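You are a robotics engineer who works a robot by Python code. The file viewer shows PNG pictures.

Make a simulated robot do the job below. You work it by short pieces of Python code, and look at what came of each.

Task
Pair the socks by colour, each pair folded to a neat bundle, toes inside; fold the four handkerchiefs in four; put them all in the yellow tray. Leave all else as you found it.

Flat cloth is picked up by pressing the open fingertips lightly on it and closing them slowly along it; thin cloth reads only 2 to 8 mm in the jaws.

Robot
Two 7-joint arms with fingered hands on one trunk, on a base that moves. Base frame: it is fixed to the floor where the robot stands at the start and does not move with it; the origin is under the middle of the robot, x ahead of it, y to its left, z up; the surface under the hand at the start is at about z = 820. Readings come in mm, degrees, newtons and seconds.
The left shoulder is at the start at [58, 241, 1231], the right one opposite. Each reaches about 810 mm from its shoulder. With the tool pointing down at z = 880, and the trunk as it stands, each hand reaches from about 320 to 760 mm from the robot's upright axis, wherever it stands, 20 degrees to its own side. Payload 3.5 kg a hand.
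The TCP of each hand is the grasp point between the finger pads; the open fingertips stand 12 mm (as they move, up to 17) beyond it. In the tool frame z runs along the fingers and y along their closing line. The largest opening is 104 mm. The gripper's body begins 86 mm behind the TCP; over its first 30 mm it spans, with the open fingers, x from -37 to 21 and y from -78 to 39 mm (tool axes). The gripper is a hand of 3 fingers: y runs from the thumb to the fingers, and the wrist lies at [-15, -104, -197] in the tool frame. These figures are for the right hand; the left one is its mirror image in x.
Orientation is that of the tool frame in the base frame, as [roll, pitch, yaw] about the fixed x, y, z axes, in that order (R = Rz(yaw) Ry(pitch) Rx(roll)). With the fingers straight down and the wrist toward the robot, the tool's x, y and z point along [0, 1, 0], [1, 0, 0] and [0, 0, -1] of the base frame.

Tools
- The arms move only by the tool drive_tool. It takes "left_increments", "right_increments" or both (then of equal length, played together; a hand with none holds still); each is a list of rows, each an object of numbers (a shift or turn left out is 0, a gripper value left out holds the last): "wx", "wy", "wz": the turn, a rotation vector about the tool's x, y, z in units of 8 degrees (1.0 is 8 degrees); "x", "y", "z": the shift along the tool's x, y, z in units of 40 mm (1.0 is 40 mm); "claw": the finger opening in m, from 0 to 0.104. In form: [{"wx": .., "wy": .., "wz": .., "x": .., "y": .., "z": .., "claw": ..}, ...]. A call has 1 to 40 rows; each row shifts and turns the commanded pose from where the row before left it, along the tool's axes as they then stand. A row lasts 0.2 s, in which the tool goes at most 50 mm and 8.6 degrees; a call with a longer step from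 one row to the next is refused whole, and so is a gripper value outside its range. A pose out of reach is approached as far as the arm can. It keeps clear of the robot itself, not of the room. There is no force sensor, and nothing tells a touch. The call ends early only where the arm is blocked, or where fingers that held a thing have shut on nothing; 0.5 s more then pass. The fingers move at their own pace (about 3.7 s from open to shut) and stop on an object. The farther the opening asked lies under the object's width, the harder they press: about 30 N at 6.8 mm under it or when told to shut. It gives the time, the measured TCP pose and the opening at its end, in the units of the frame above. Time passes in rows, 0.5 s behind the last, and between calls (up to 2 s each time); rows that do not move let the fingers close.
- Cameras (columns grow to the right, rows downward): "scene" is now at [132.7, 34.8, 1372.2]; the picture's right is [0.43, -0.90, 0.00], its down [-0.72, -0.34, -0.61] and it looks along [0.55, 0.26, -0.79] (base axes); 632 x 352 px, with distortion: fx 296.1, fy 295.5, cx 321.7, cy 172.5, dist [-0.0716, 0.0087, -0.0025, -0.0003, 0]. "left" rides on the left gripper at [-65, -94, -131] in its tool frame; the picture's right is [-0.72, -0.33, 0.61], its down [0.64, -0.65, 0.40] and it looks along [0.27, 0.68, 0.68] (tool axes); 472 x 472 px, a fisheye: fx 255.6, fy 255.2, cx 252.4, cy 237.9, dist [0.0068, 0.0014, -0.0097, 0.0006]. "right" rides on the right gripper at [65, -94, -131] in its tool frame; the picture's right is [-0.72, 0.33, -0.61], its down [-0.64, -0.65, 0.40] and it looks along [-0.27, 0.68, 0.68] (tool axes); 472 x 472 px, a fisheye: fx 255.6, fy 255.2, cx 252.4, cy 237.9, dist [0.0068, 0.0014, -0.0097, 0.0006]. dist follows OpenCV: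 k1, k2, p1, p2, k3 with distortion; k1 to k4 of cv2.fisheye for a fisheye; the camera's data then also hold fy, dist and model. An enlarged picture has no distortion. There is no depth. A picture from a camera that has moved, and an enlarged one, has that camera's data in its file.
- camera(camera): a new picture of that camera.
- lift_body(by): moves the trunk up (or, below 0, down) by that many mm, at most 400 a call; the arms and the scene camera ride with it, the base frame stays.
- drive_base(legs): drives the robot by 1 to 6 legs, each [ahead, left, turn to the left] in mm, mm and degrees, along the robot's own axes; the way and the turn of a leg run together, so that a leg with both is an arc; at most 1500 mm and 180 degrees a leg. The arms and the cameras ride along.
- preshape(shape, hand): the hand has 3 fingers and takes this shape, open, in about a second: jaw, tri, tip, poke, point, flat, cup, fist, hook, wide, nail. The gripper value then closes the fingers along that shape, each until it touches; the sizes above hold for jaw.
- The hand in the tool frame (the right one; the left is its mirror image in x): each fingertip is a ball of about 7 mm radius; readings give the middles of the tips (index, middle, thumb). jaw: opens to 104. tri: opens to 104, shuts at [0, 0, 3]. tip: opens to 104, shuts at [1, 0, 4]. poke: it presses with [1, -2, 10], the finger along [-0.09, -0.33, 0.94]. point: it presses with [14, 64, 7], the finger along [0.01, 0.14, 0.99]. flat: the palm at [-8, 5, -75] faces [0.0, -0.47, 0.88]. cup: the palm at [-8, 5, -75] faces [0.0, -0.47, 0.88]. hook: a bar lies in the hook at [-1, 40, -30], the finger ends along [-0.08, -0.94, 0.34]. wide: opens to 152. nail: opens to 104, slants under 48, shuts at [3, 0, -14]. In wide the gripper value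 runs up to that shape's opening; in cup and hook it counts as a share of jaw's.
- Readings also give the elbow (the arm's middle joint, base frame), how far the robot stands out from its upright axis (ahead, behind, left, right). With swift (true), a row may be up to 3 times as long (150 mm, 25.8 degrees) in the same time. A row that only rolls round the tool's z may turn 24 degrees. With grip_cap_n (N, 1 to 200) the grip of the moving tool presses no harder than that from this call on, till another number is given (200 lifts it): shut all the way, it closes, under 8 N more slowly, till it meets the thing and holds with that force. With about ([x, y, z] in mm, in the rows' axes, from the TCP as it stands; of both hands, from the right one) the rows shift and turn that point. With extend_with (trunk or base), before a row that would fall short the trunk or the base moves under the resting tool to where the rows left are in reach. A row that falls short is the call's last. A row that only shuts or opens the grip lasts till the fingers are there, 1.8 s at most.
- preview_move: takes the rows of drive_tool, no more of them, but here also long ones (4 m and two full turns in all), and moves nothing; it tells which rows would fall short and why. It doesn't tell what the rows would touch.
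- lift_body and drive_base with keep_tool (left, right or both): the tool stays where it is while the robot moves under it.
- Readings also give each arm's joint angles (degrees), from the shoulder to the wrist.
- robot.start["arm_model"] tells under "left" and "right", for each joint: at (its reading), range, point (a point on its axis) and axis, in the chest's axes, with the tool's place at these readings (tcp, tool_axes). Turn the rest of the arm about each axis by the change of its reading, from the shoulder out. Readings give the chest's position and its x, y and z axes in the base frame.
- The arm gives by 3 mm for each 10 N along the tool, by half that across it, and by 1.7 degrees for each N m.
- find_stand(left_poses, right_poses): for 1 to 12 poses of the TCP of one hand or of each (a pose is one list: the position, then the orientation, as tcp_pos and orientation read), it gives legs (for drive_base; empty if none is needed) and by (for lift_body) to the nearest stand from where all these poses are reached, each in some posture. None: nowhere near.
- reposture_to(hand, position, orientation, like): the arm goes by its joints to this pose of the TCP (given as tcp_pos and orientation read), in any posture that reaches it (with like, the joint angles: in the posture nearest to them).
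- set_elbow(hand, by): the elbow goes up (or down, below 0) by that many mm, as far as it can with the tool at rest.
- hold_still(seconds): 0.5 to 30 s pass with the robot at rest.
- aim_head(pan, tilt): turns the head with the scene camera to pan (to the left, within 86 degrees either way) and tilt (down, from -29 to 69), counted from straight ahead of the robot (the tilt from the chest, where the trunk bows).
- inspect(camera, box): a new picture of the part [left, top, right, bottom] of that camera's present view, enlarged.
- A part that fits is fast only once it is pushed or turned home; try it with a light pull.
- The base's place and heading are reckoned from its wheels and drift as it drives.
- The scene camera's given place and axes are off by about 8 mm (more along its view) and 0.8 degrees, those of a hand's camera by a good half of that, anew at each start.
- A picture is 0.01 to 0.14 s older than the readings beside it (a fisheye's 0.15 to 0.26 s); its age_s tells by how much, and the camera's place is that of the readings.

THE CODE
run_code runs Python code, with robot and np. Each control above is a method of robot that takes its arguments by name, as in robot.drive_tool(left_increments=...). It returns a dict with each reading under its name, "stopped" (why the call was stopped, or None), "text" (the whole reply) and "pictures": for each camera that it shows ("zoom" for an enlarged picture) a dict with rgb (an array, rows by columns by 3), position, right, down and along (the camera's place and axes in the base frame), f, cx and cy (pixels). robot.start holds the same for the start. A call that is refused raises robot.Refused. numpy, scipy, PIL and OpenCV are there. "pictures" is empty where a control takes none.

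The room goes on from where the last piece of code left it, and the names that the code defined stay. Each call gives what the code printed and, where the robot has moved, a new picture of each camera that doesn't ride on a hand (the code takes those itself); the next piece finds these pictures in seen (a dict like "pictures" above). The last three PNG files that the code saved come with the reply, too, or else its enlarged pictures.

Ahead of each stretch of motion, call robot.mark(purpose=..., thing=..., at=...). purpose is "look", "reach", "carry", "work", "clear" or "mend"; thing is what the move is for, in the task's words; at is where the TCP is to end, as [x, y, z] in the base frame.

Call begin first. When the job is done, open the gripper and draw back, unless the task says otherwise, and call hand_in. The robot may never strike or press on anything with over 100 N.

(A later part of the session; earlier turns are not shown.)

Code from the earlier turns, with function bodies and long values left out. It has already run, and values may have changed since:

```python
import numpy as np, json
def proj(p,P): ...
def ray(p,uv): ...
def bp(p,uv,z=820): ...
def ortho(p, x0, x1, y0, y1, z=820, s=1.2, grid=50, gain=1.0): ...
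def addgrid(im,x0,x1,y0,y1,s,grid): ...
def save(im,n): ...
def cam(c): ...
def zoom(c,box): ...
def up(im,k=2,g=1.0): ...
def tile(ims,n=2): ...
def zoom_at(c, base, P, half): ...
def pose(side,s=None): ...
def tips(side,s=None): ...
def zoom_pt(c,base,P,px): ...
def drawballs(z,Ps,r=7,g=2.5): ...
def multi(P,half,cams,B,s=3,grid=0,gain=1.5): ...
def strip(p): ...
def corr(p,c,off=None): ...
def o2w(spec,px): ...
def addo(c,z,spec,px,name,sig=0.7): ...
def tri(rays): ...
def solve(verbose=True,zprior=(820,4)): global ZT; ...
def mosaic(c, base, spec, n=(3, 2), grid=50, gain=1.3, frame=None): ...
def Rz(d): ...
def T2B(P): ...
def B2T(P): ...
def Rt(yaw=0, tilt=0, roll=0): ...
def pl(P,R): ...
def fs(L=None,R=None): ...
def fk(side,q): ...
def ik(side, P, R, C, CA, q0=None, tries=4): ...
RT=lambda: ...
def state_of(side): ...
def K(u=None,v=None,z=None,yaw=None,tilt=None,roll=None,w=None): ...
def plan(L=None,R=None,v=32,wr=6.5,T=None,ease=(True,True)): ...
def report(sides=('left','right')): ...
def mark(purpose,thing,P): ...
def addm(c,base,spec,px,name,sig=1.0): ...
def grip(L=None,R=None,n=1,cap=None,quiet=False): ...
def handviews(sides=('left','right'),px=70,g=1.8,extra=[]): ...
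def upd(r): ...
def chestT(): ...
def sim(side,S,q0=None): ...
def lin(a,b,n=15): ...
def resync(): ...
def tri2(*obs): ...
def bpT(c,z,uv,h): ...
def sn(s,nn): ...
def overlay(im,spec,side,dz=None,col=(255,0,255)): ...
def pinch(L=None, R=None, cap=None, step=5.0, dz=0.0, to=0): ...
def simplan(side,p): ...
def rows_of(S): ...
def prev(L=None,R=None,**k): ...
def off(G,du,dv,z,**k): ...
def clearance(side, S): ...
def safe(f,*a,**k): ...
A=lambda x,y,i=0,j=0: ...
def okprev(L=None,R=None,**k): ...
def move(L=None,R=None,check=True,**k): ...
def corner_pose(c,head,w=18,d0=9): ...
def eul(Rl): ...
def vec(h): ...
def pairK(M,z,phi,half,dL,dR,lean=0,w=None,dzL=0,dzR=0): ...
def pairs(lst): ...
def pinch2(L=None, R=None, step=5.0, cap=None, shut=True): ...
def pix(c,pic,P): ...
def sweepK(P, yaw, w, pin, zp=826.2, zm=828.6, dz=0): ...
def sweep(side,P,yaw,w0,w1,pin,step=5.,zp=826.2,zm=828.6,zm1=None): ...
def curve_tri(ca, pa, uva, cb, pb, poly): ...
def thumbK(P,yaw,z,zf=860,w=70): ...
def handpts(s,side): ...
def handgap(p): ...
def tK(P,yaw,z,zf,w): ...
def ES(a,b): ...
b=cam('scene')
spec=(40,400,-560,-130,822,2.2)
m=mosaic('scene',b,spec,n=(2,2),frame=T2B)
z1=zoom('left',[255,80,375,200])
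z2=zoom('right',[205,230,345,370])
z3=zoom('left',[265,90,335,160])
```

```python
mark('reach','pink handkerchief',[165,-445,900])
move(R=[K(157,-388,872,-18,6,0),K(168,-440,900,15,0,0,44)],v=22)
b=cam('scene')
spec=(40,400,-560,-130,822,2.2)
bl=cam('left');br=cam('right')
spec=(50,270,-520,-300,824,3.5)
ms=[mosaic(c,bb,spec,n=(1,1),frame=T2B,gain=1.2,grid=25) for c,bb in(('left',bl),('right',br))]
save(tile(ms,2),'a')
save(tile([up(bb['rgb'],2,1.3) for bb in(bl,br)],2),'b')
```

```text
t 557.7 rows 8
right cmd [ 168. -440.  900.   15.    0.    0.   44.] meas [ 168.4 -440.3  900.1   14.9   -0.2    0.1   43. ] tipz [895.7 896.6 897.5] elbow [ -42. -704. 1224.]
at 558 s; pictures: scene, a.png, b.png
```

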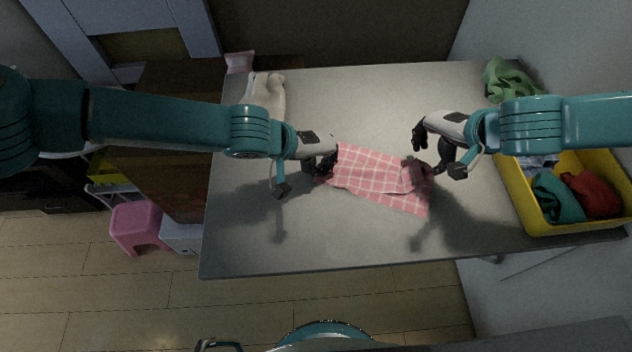

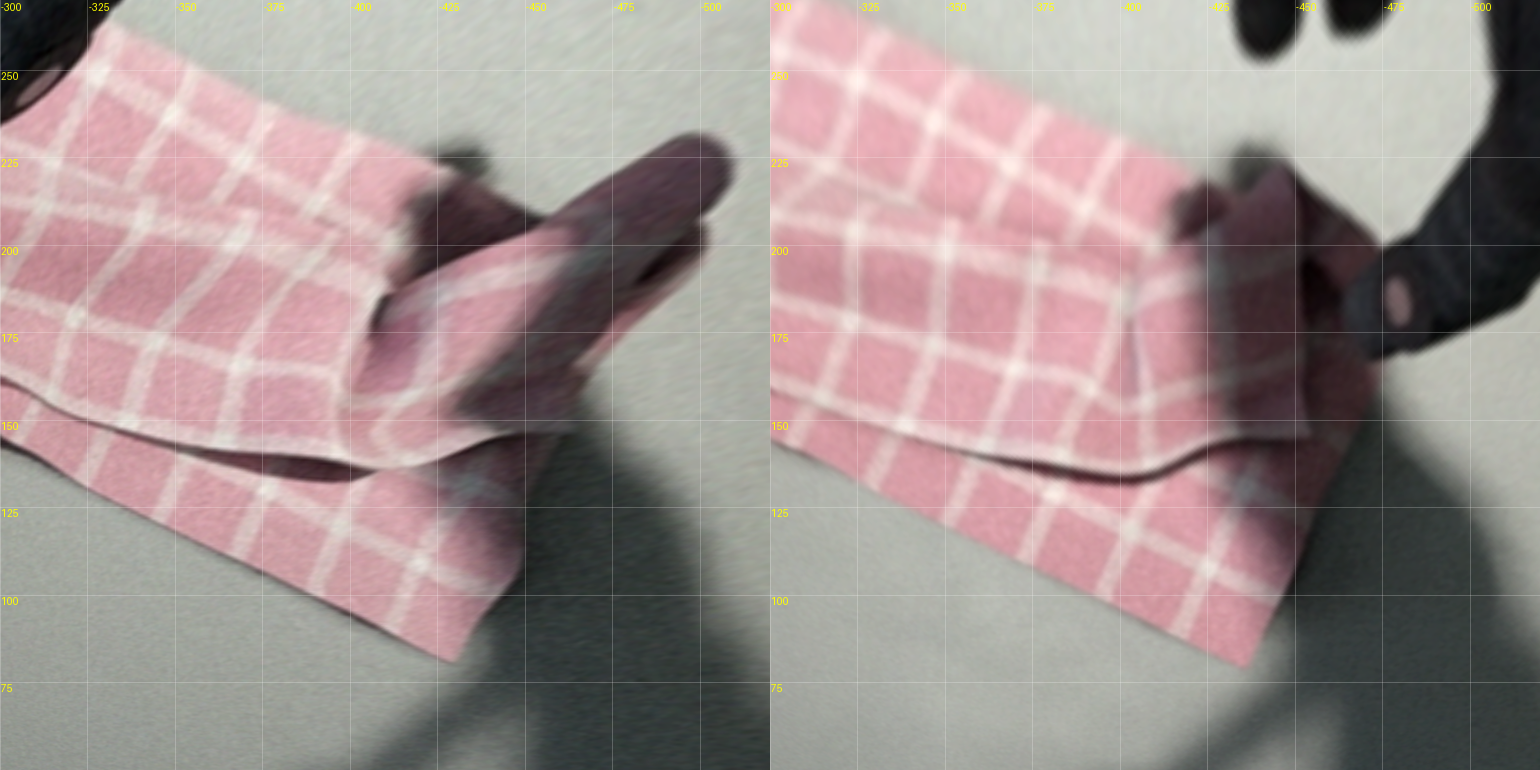

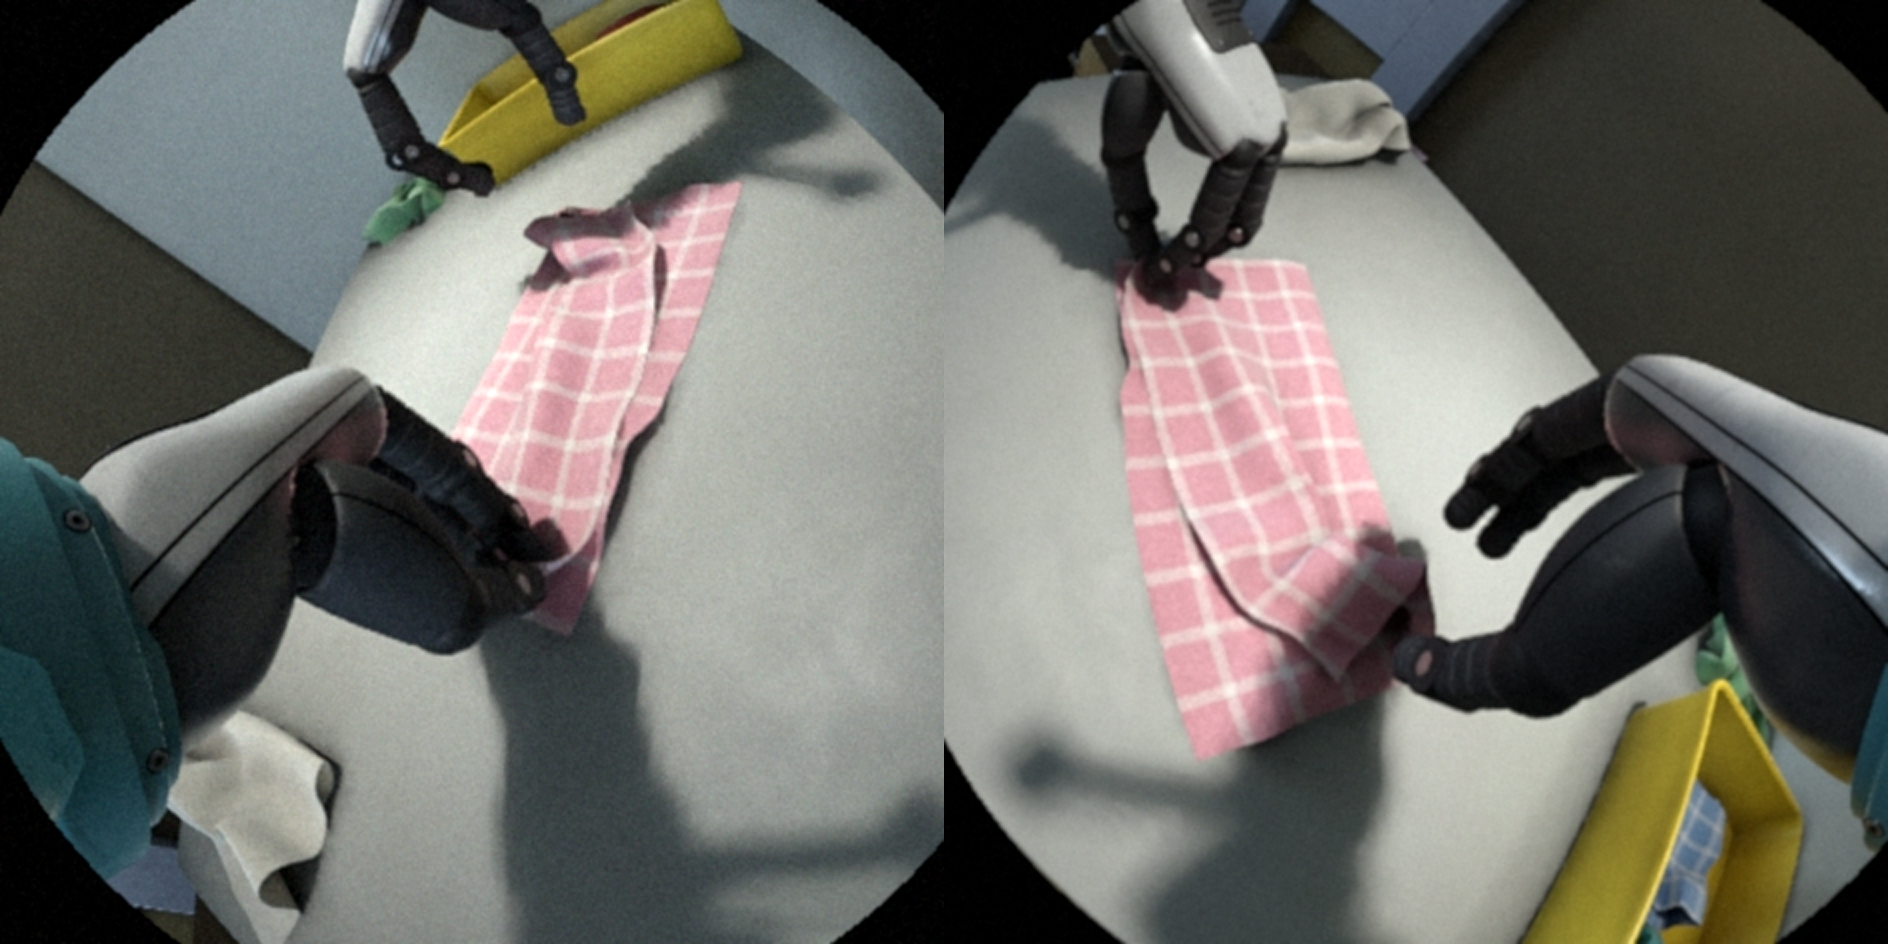

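```python
z1=zoom('left',[255,85,345,175]);z2=zoom('right',[135,250,255,370]);z3=zoom('scene',[385,145,455,215])
save(tile([up(z['rgb'],2,1.6) for z in (z1,z2)],2),'a');save(up(z3['rgb'],2,1.8),'b')
print(z1['rgb'].shape,z2['rgb'].shape,z3['rgb'].shape)
```

```text
(472, 472, 3) (472, 472, 3) (351, 632, 3)
at 558 s; pictures: a.png, b.png
```

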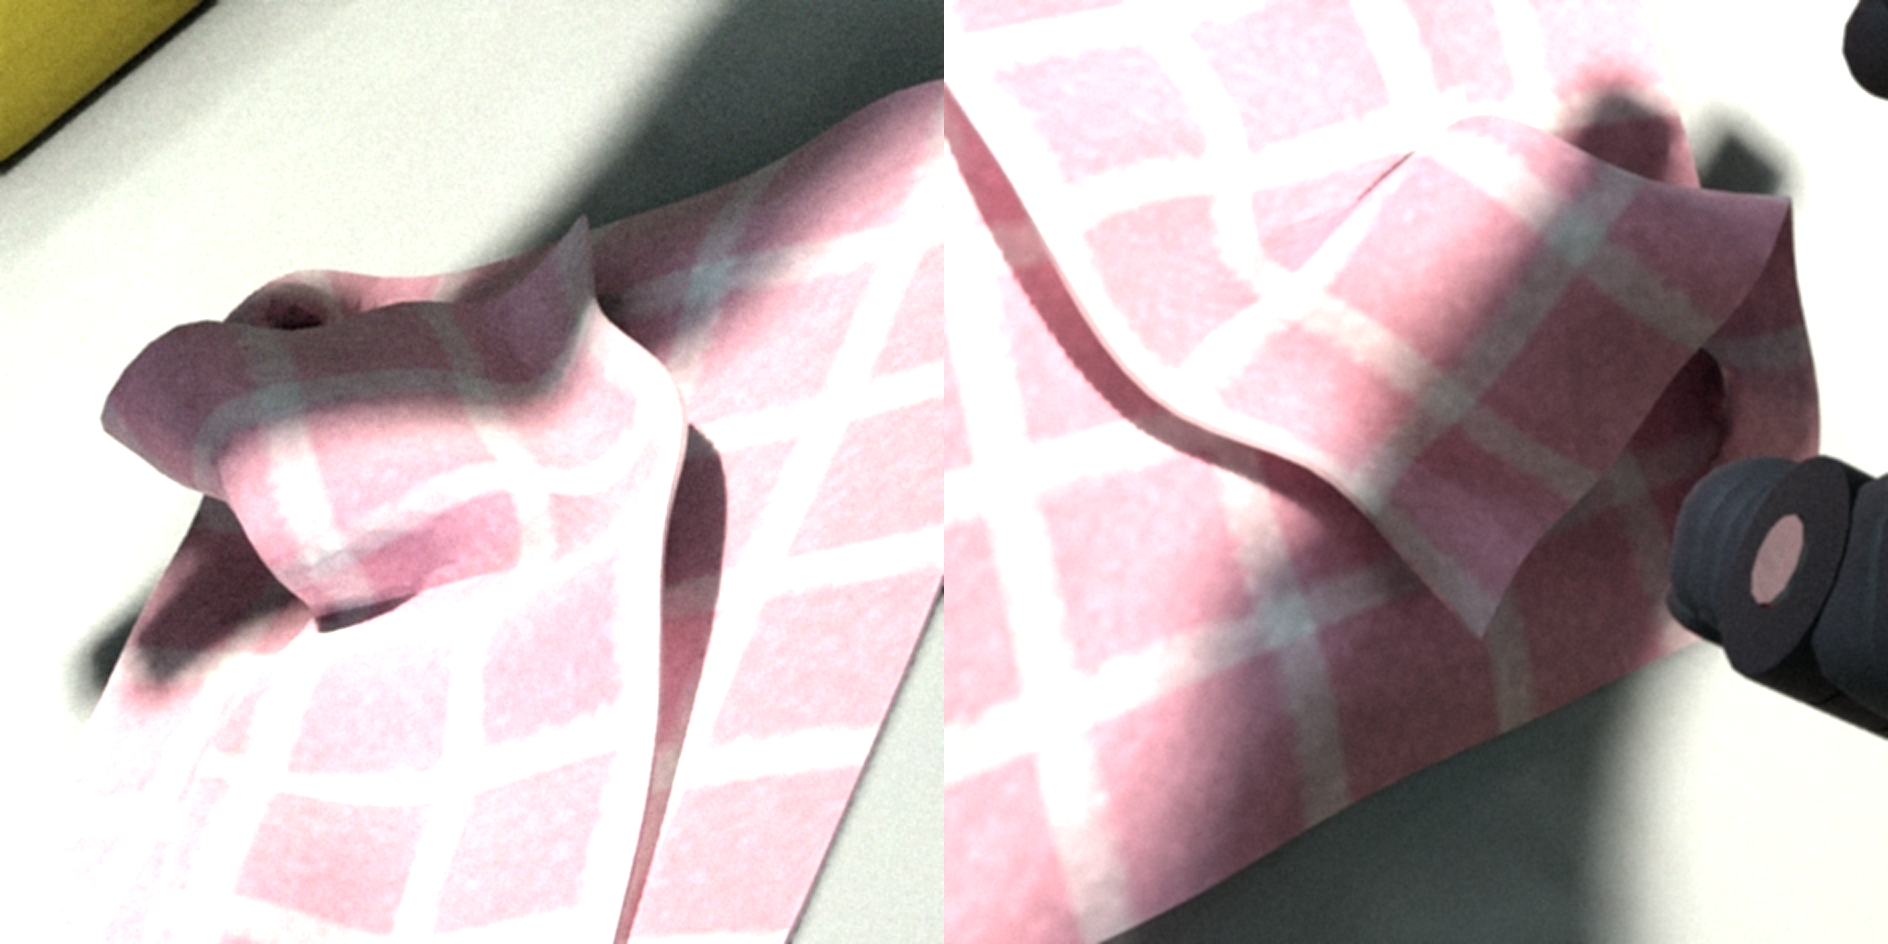

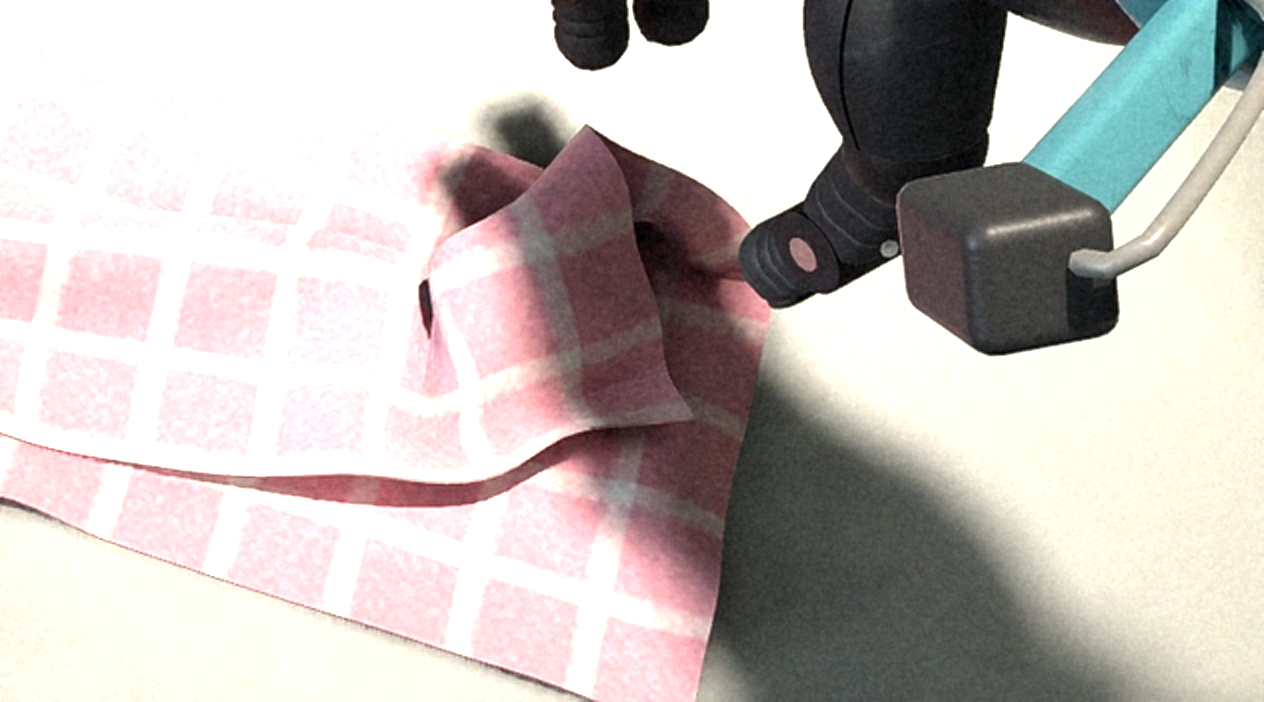

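```python
print('tip',tri2(('left',z1,(292.5,107.5)),('right',z2,(270,319)),('scene',z3,(346.5,210))))
print('tip LR',tri2(('left',z1,(292.5,107.5)),('right',z2,(270,319))))
print('peak',tri2(('left',z1,(51.5,212)),('right',z2,(423,98.5)),('scene',z3,(293.5,62.5))))
print('notch',tri2(('left',z1,(160,312)),('right',z2,(235,76)),('scene',z3,(213,142))))
print('x1',tri2(('left',z1,(232,190)),('right',z2,(253,203)),('scene',z3,(290,182))))
print('x2',tri2(('left',z1,(145,200)),('right',z2,(322,117)),('scene',z3,(280,121))))
print('edge',tri2(('left',z1,(340,195)),('right',z2,(122,205)),('scene',z3,(246,240))))
```

```text
tip (array([ 144. , -453.5,  829. ]), np.float64(0.7))
tip LR (array([ 144.3, -453.8,  829.1]), np.float64(0.1))
peak (array([ 206.1, -441.1,  848.4]), np.float64(0.7))
notch (array([ 181.6, -404.9,  827. ]), np.float64(2.5))
x1 (array([ 159.3, -431.8,  830.2]), np.float64(1.7))
x2 (array([ 179.1, -427.5,  844.7]), np.float64(2.5))
edge (array([ 135.2, -410. ,  827. ]), np.float64(1.1))
at 558 s; pictures: none, as the robot has not moved
```

```python
for h in (830,835,840,845):
    print(h,[bpT('right',z2,p,h) for p in [(292,275),(325,245),(355,210),(378,175)]])
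    print('   ',[bpT('scene',z3,p,h) for p in [(333,188),(329,160),(321,132),(315,105)]])
```

```text
830 [array([[ 154.7, -450.5,  830. ]]), array([[ 166.3, -451.9,  830. ]]), array([[ 179.3, -451.8,  830. ]]), array([[ 191.7, -450.3,  830. ]])]
    [array([[ 153.6, -449.9,  830. ]]), array([[ 167.1, -451.8,  830. ]]), array([[ 181.1, -452.1,  830. ]]), array([[ 194.8, -453.1,  830. ]])]
835 [array([[ 152.4, -449.2,  835. ]]), array([[ 163.7, -450.5,  835. ]]), array([[ 176.4, -450.5,  835. ]]), array([[ 188.4, -449. ,  835. ]])]
    [array([[ 150.9, -447.7,  835. ]]), array([[ 164.3, -449.6,  835. ]]), array([[ 178.2, -449.9,  835. ]]), array([[ 191.8, -450.9,  835. ]])]
840 [array([[ 150.1, -447.9,  840. ]]), array([[ 161.1, -449.2,  840. ]]), array([[ 173.4, -449.1,  840. ]]), array([[ 185.2, -447.6,  840. ]])]
    [array([[ 148.3, -445.5,  840. ]]), array([[ 161.5, -447.4,  840. ]]), array([[ 175.2, -447.7,  840. ]]), array([[ 188.7, -448.7,  840. ]])]
845 [array([[ 147.8, -446.5,  845. ]]), array([[ 158.5, -447.8,  845. ]]), array([[ 170.5, -447.8,  845. ]]), array([[ 181.9, -446.3,  845. ]])]
    [array([[ 145.6, -443.4,  845. ]]), array([[ 158.7, -445.3,  845. ]]), array([[ 172.3, -445.5,  845. ]]), array([[ 185.6, -446.5,  845. ]])]
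at 558 s; pictures: none, as the robot has not moved
```

```python
poly=[(292,108),(280,120),(260,133),(230,148),(200,151),(170,157),(130,162),(100,160),(75,178),(52,207)]
for p in [(333,188),(329,160),(321,132),(315,105)]:
    print(curve_tri('scene',z3,p,'left',z1,poly))
k0=tK((170,-474),95,833,851,32);k1=tK((171,-450),95,831.3,851,32)
print(k0,k1)
kf=[K(168,-452,885,60,10,0,32),K(k0[0],k0[1],k0[2]+14,92,k0[4],0,32),k0,k1]
prev(R=kf); print(handgap(plan(L=[K()]*4,R=kf)))
```

```text
(array([ 153.5, -449.7,  830.3]), np.float64(0.0))
(array([ 165.2, -450.4,  833.2]), np.float64(0.1))
(array([ 175.4, -447.8,  839.9]), np.float64(0.1))
(array([ 184.6, -445.8,  846.7]), np.float64(0.0))
[np.float64(168.14753290097462), np.float64(-452.82620416899556), np.float64(845.5031490335023), 95, np.float64(23.946540785375273), 0, 32] [np.float64(169.19140076143933), np.float64(-429.3276161085173), np.float64(844.6218434549218), 95, np.float64(26.179639329067204), 0, 32]
16 rows ['every row is in reach']
right max err 0.4 elbow v min -723.0 end [ -30. -669. 1124.] q [  66.   51.  -93.   70.  154.  -63. -113.]
[121. 120. 119. 117. 116. 115. 115. 115. 115. 116. 118. 121. 124. 126. 125. 119. 104.]
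at 558 s; pictures: scene
```

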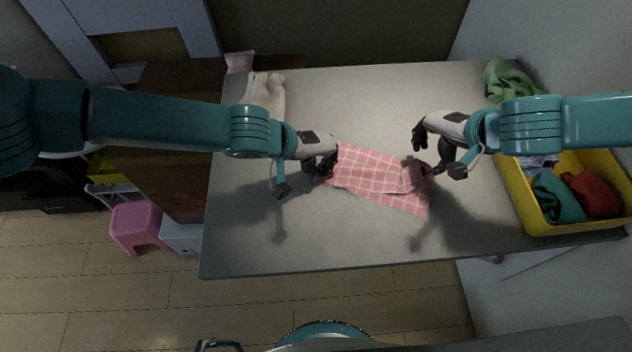

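```python
k0=tK((177,-470),95,834,858,34);k1=tK((176,-447),95,831.5,856,34);k2=tK((168,-443),95,832,853,34)
mark('reach','pink handkerchief',k2[:3])
kf=[K(172,-450,888,60,12,0,34),K(k0[0],k0[1],k0[2]+12,92,k0[4],0,34),k0,k1,k2]
move(R=kf,v=[25,25,10,10,7],wr=7.5)
save(tile(handviews(g=1.5)[1::2]+[up(zoom('left',[255,75,365,185])['rgb'],1,1.5),up(zoom('scene',[385,145,455,215])['rgb'][:,80:552],1,1.5)],2),'a')
```

```text
t 563.9 rows 19
right cmd [ 166.1 -421.6  846.    95.    26.7    0.    34. ] meas [ 166.  -421.2  845.8   95.    26.6    0.2   32.4] tipz [852.4 852.8 832.4] elbow [ -72. -641. 1038.]
at 564 s; pictures: scene, a.png
```

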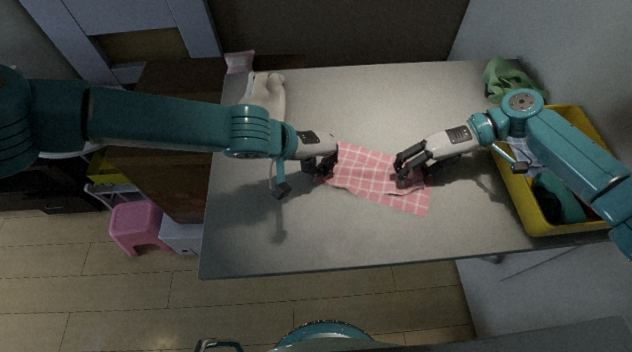

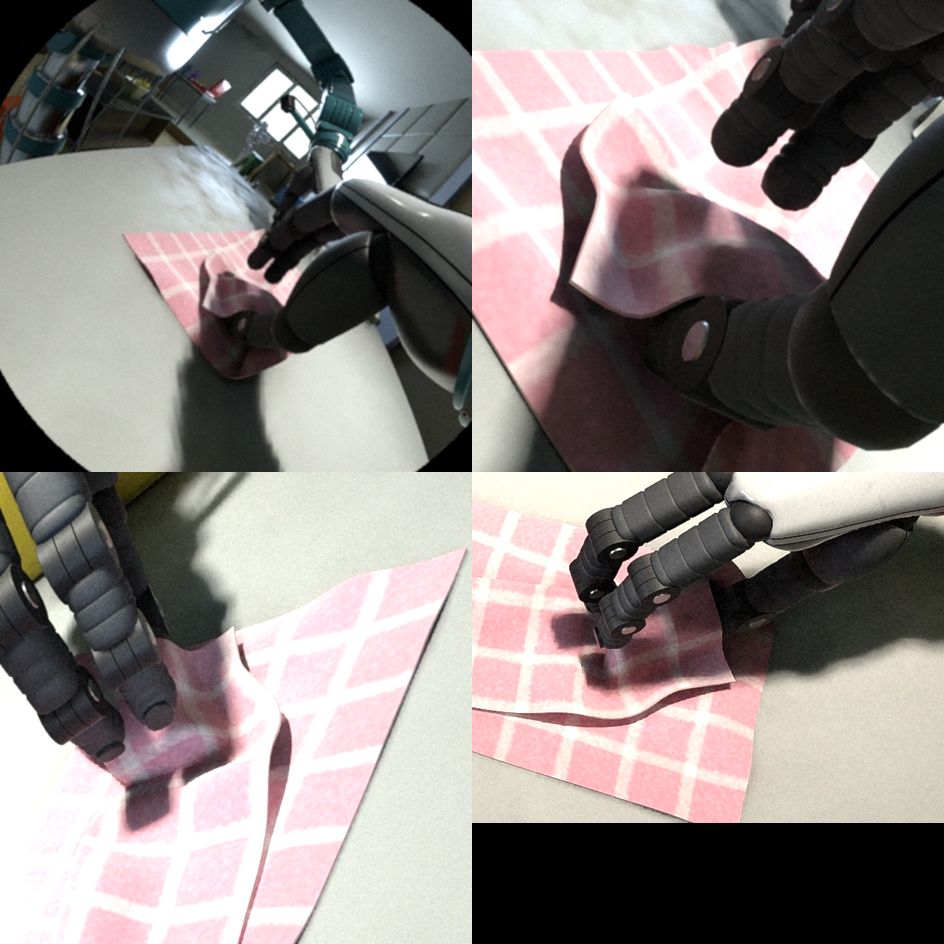

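```python
pinch(R=-0.9,cap=12,step=5,dz=-3)
mark('work','pink handkerchief',[150,-450,878])
move(R=[K(163,-444,860,88,22,0),K(152,-452,878,72,16,0)],v=10)
b=cam('scene');spec=(40,300,-520,-200,822,3)
m=mosaic('scene',b,spec,n=(2,2),frame=T2B,grid=25)
save(overlay(overlay(m,spec,'left'),spec,'right'),'a')
save(tile([up(zoom('left',[230,60,390,220])['rgb'],2,1.2),up(zoom('right',[130,210,330,410])['rgb'],2,1.3)],2),'b')
```

```text
t 566.0
right cmd [ 167.5 -436.8  843.    95.    26.7    0.     0. ] meas [ 168.  -436.4  843.2   95.    26.7    0.2    0. ] tipz [841.2 839.1 834.9] elbow [ -70. -641. 1040.]
t 568.0 rows 6
right cmd [ 152. -452.  878.   72.   16.    0.    0.] meas [ 152.1 -451.3  877.8   72.2   16.2   -0.1    0. ] tipz [874.  874.3 871.7] elbow [-137. -707. 1085.]
at 568 s; pictures: scene, a.png, b.png
```

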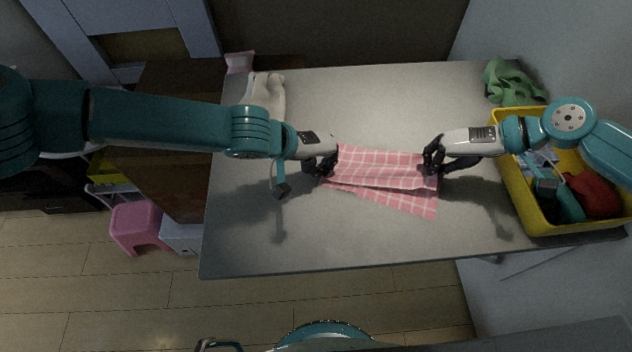

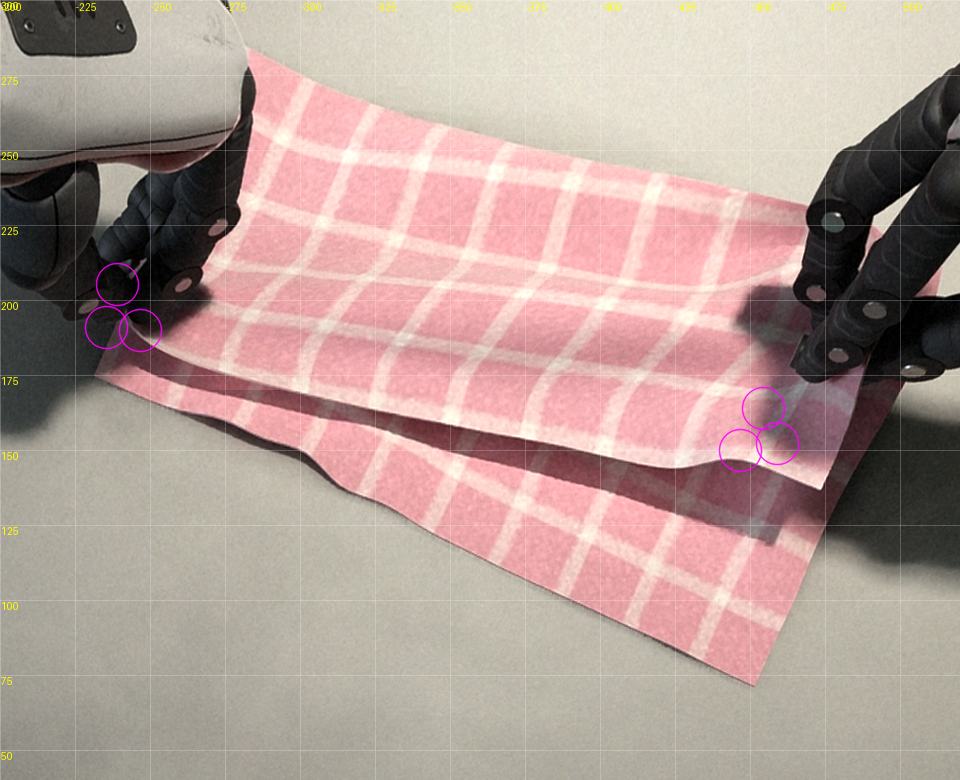

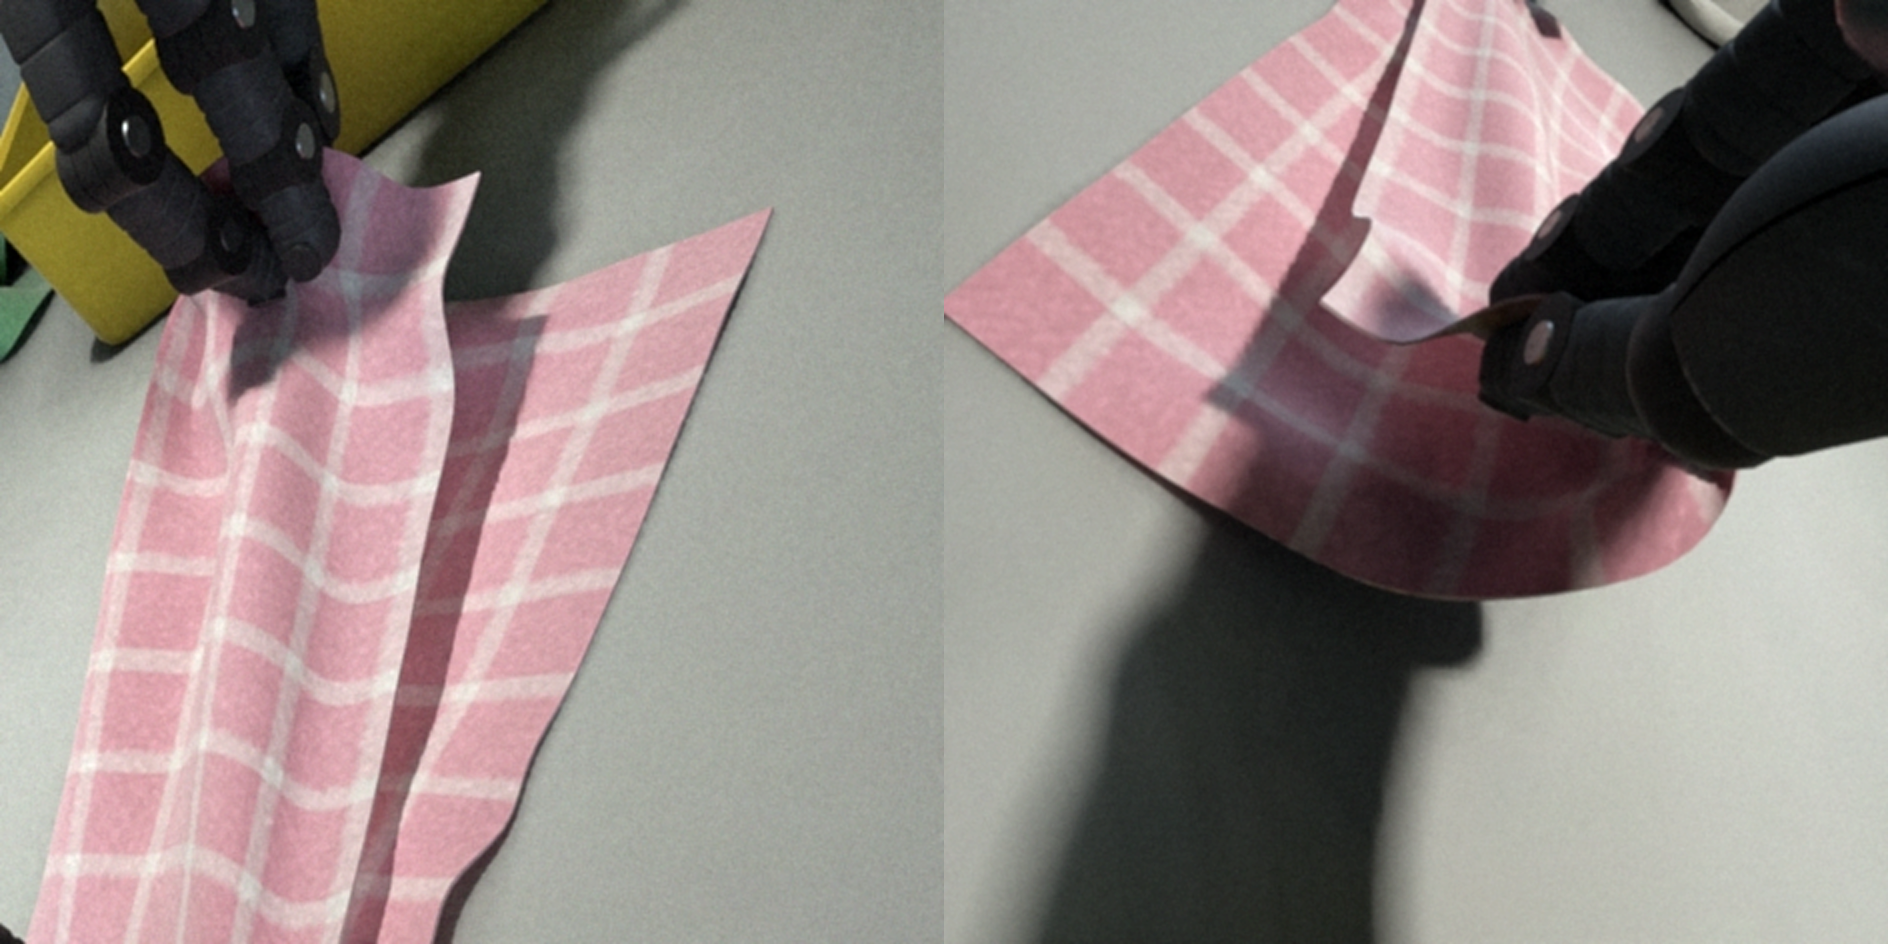

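```python
mark('work','pink handkerchief',[148,-352,841])
move(L=[K(187,-244,839,-60,3,0),K(183,-248,837,-60,3,0)],R=[K(129,-454,865,66,20,0),K(111,-455,845,64,24,0)],v=11)
b=cam('scene');spec=(40,300,-520,-200,822,3)
m=mosaic('scene',b,spec,n=(2,2),frame=T2B,grid=25)
save(overlay(overlay(m,spec,'left'),spec,'right'),'a')
save(tile([up(cam('left')['rgb'],2,1.2),up(cam('right')['rgb'],2,1.3)],2),'b')
```

```text
t 570.0 rows 7
left cmd [ 183. -248.  837.  -60.    3.    0.    0.] meas [ 183.5 -247.7  836.7  -60.4    3.    -0.2    5.6] tipz [833.7 834.7 836.2] elbow [  76.   97. 1162.]
right cmd [ 111. -455.  845.   64.   24.    0.    0.] meas [ 111.3 -454.7  845.1   64.1   23.8    0.1    0. ] tipz [841.8 841.  838.1] elbow [-192. -719. 1087.]
at 570 s; pictures: scene, a.png, b.png
```

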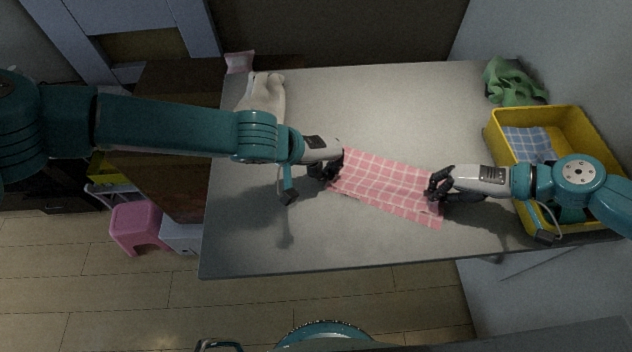

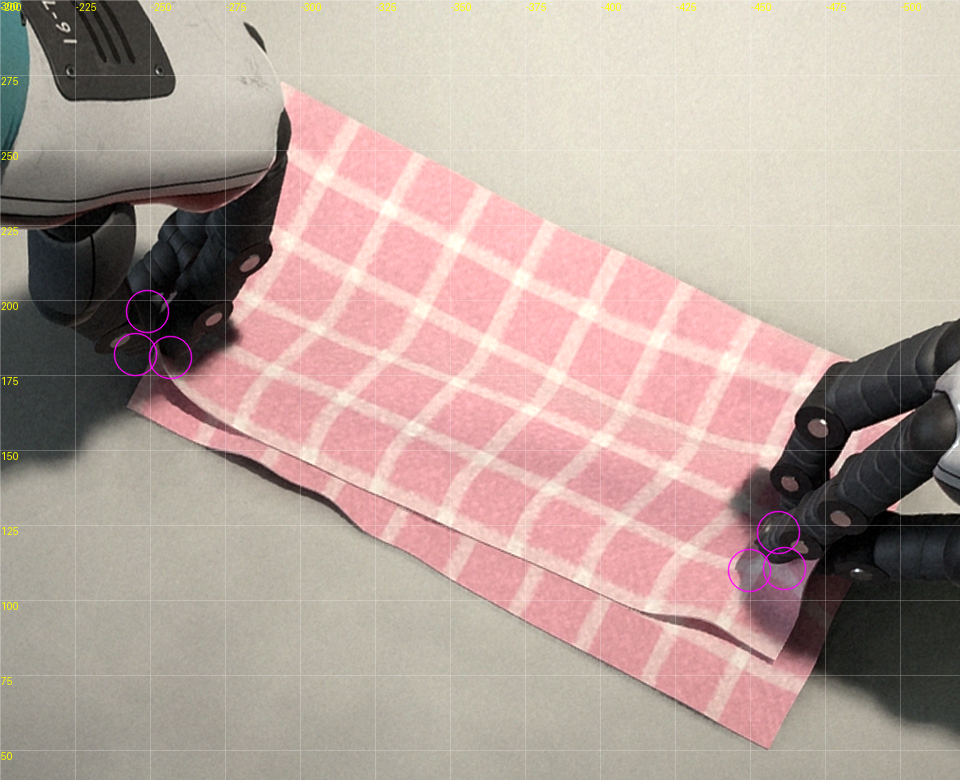

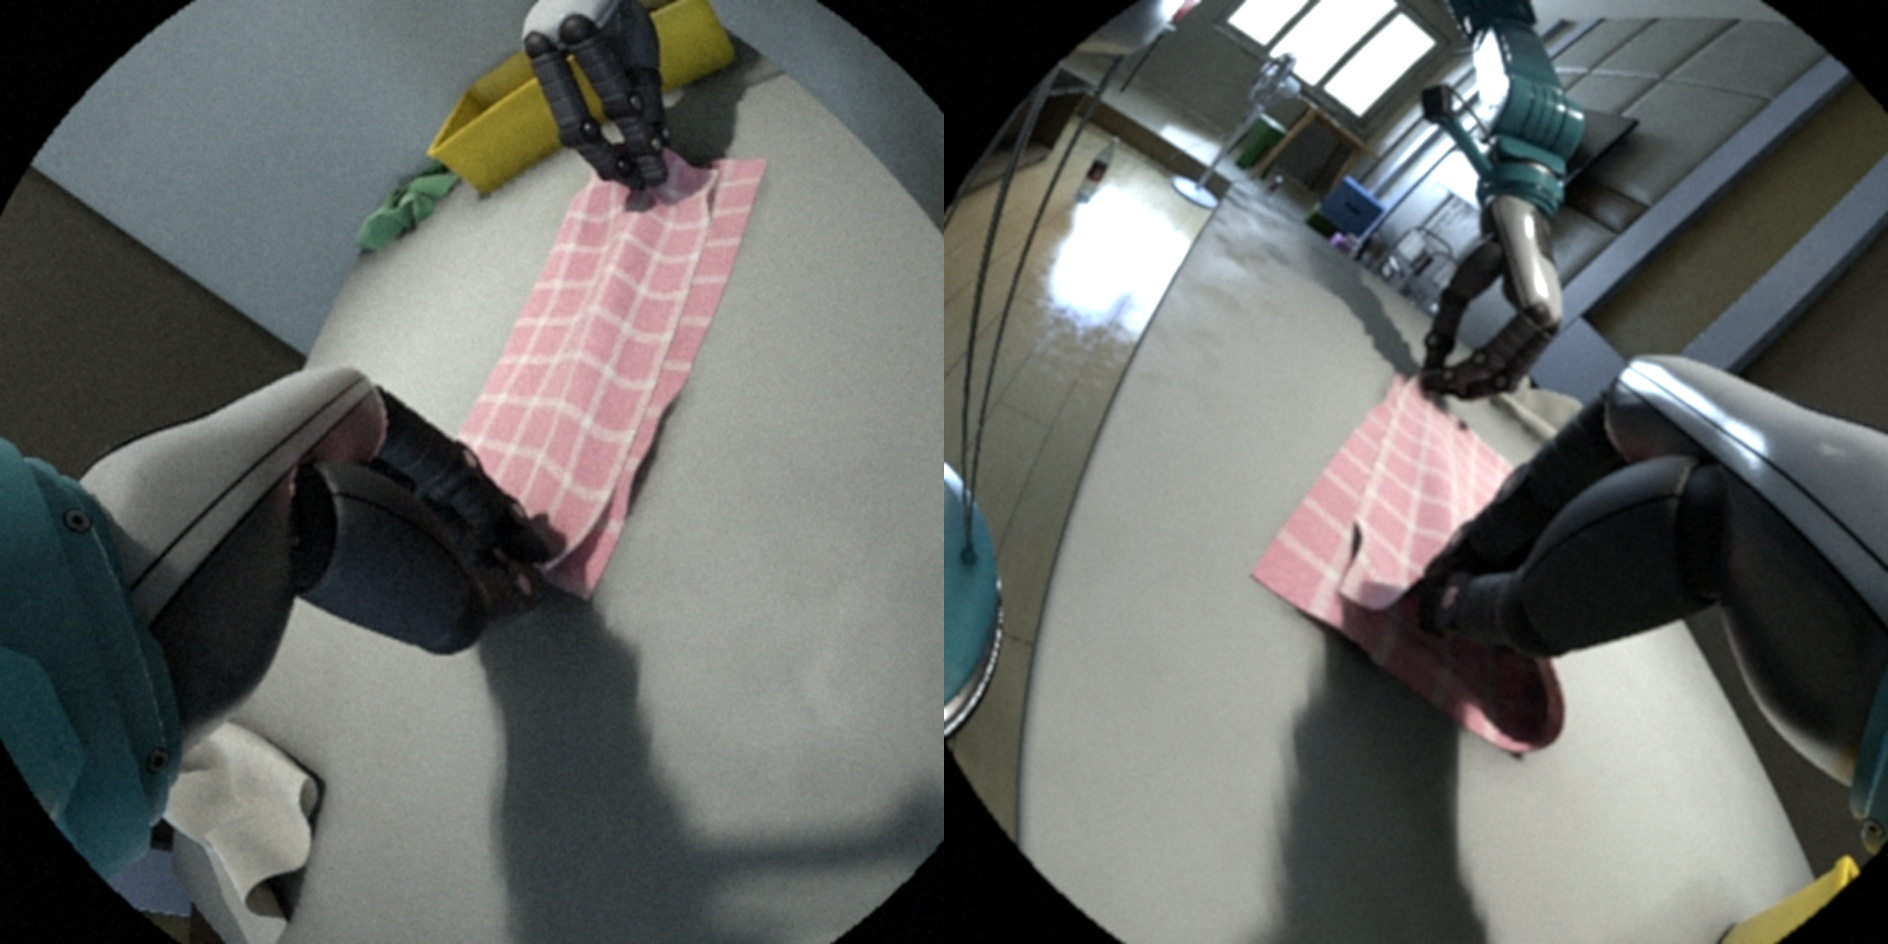

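```python
mark('clear','pink handkerchief',[150,-350,870])
move(L=[K(181,-247,832.5,-60,2,0)],R=[K(107,-454,843,62,24,0)],v=8)
pinch2(L=(1,30),R=(1,28),step=5)
move(L=[K(172,-228,856,-60,0,0),K(215,-175,915,-50,0,0,44)],R=[K(102,-468,868,62,18,0),K(150,-388,905,62,0,0,56)],v=[12,28])
b=cam('scene');spec=(20,300,-520,-200,824,3)
m=mosaic('scene',b,spec,n=(2,2),frame=T2B,grid=25)
save(overlay(m,spec,'right'),'a')
bl=cam('left');br=cam('right')
save(tile([mosaic(c,bb,spec,n=(1,1),frame=T2B,gain=1.2,grid=25) for c,bb in(('left',bl),('right',br))],2),'b')
```

```text
t 571.0 rows 3
left cmd [ 181.  -247.   832.5  -60.     2.     0.     0. ] meas [ 181.3 -246.7  833.   -60.4    2.    -0.2    5.6] tipz [829.8 831.3 832.6] elbow [  77.   95. 1162.]
right cmd [ 107. -454.  843.   62.   24.    0.    0.] meas [ 107.4 -453.4  843.1   62.2   23.8   -0.     0. ] tipz [839.8 839.  836.1] elbow [-197. -721. 1089.]
t 572.7
left cmd [ 173.5 -234.   832.5  -60.     2.     0.    30. ] meas [ 173.6 -233.5  832.7  -60.5    1.9   -0.1   30.6] tipz [830.  829.6 828.9] elbow [  73.  109. 1160.]
right cmd [ 100.4 -466.4  843.    62.    24.     0.    28. ] meas [ 100.6 -465.8  843.1   62.2   23.8   -0.    27.4] tipz [847.4 848.4 832.6] elbow [-205. -724. 1095.]
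t 574.7 rows 8
left cmd [ 215. -175.  915.  -50.    0.    0.   44.] meas [ 215.9 -174.4  915.1  -50.4    0.2    0.1   44.2] tipz [911.8 911.4 912.6] elbow [  65.  152. 1229.]
right cmd [ 150. -388.  905.   62.    0.    0.   56.] meas [ 150.6 -387.2  905.    62.    -0.2   -0.1   55.2] tipz [901.1 901.  902.4] elbow [ -85. -679. 1075.]
at 575 s; pictures: scene, a.png, b.png
```

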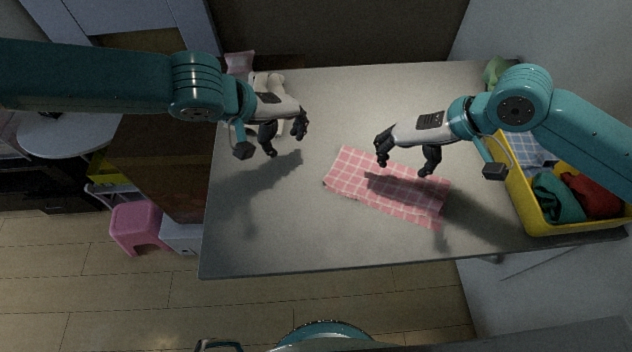

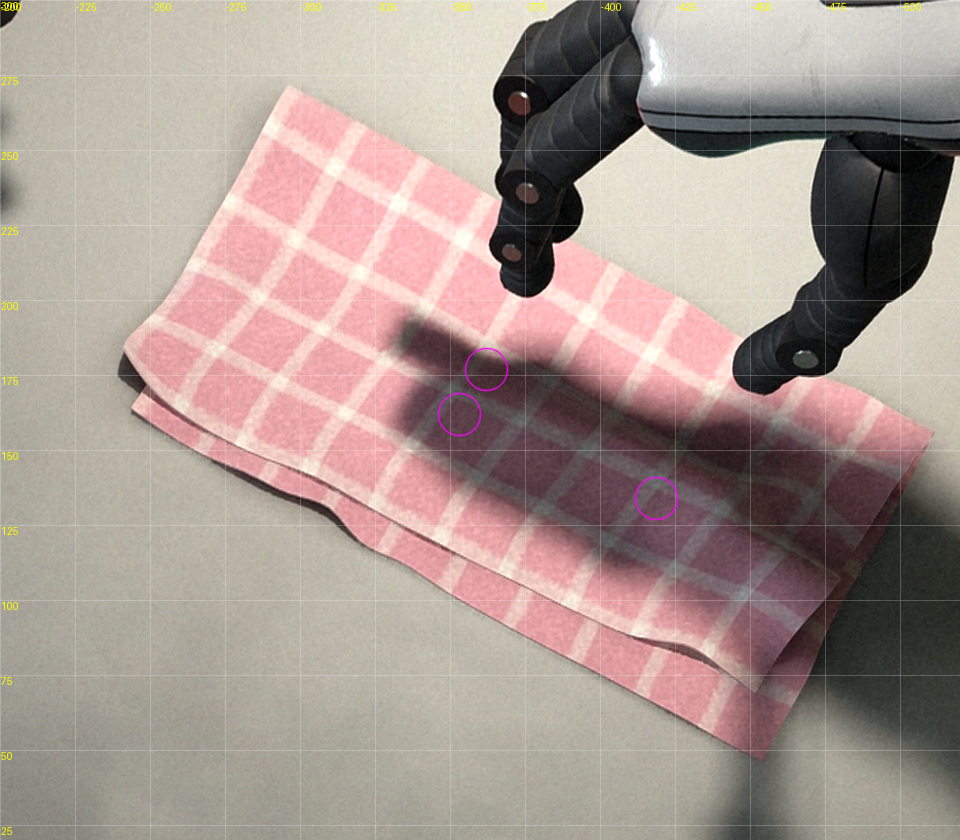

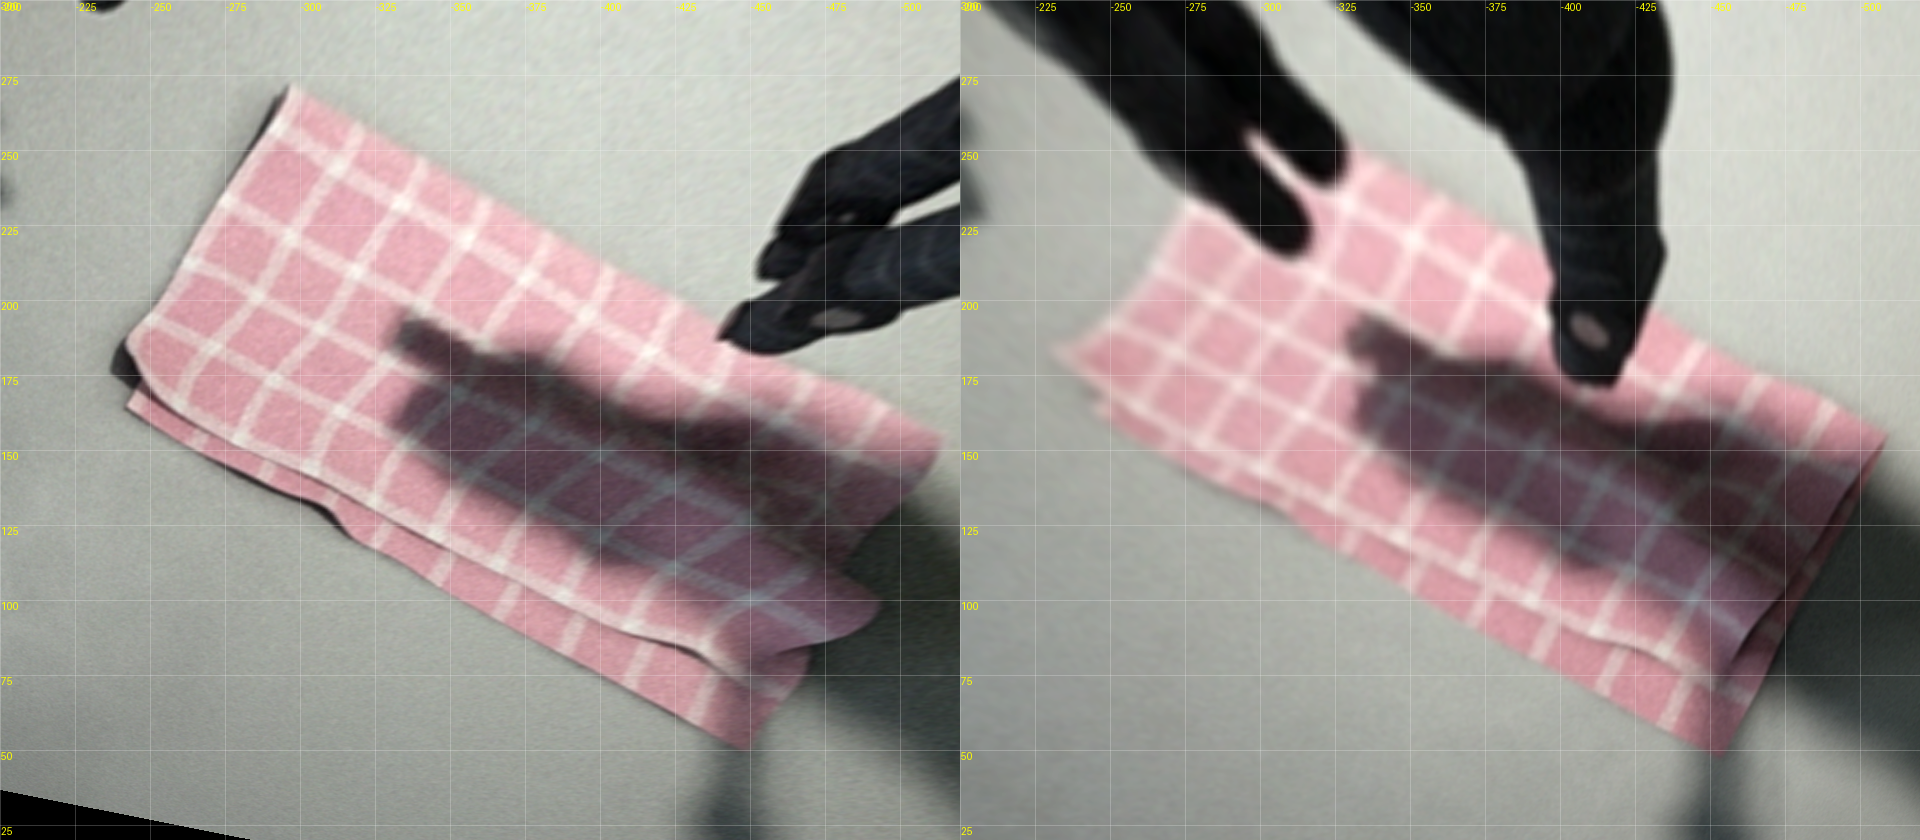

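```python
P=np.array([159.5,-376.5])+7*vec(61)
mark('reach','pink handkerchief',[*P,830.5])
move(R=[K(P[0]-1,P[1]-2,862,61,0,0),K(*P,830.5,61,1.5,0)],v=[22,12])
pinch(R=0,cap=14,step=4)
save(tile([up(zoom('right',[150,200,350,400])['rgb'],2,1.3),up(zoom_at('left',cam('left'),T2B([*P,830]),110)['rgb'],2,1.2)],2),'b')
print(B2T(tips('right')).round(1))
```

```text
t 576.4 rows 7
right cmd [ 162.9 -370.4  830.5   61.     1.5    0.    56. ] meas [ 162.7 -369.3  833.    61.1    1.3    0.2   55.6] tipz [830.  829.8 829.5] elbow [ -88. -655. 1043.]
t 582.1
right cmd [ 162.9 -370.4  830.5   61.     1.5    0.     0. ] meas [ 163.  -369.1  832.    61.1    1.5    0.3    8.8] tipz [829.5 829.2 832.1] elbow [ -88. -655. 1042.]
[[ 163.2 -358.   829.5]
 [ 177.9 -366.3  829.2]
 [ 160.9 -372.3  832.1]]
at 582 s; pictures: scene, b.png
```

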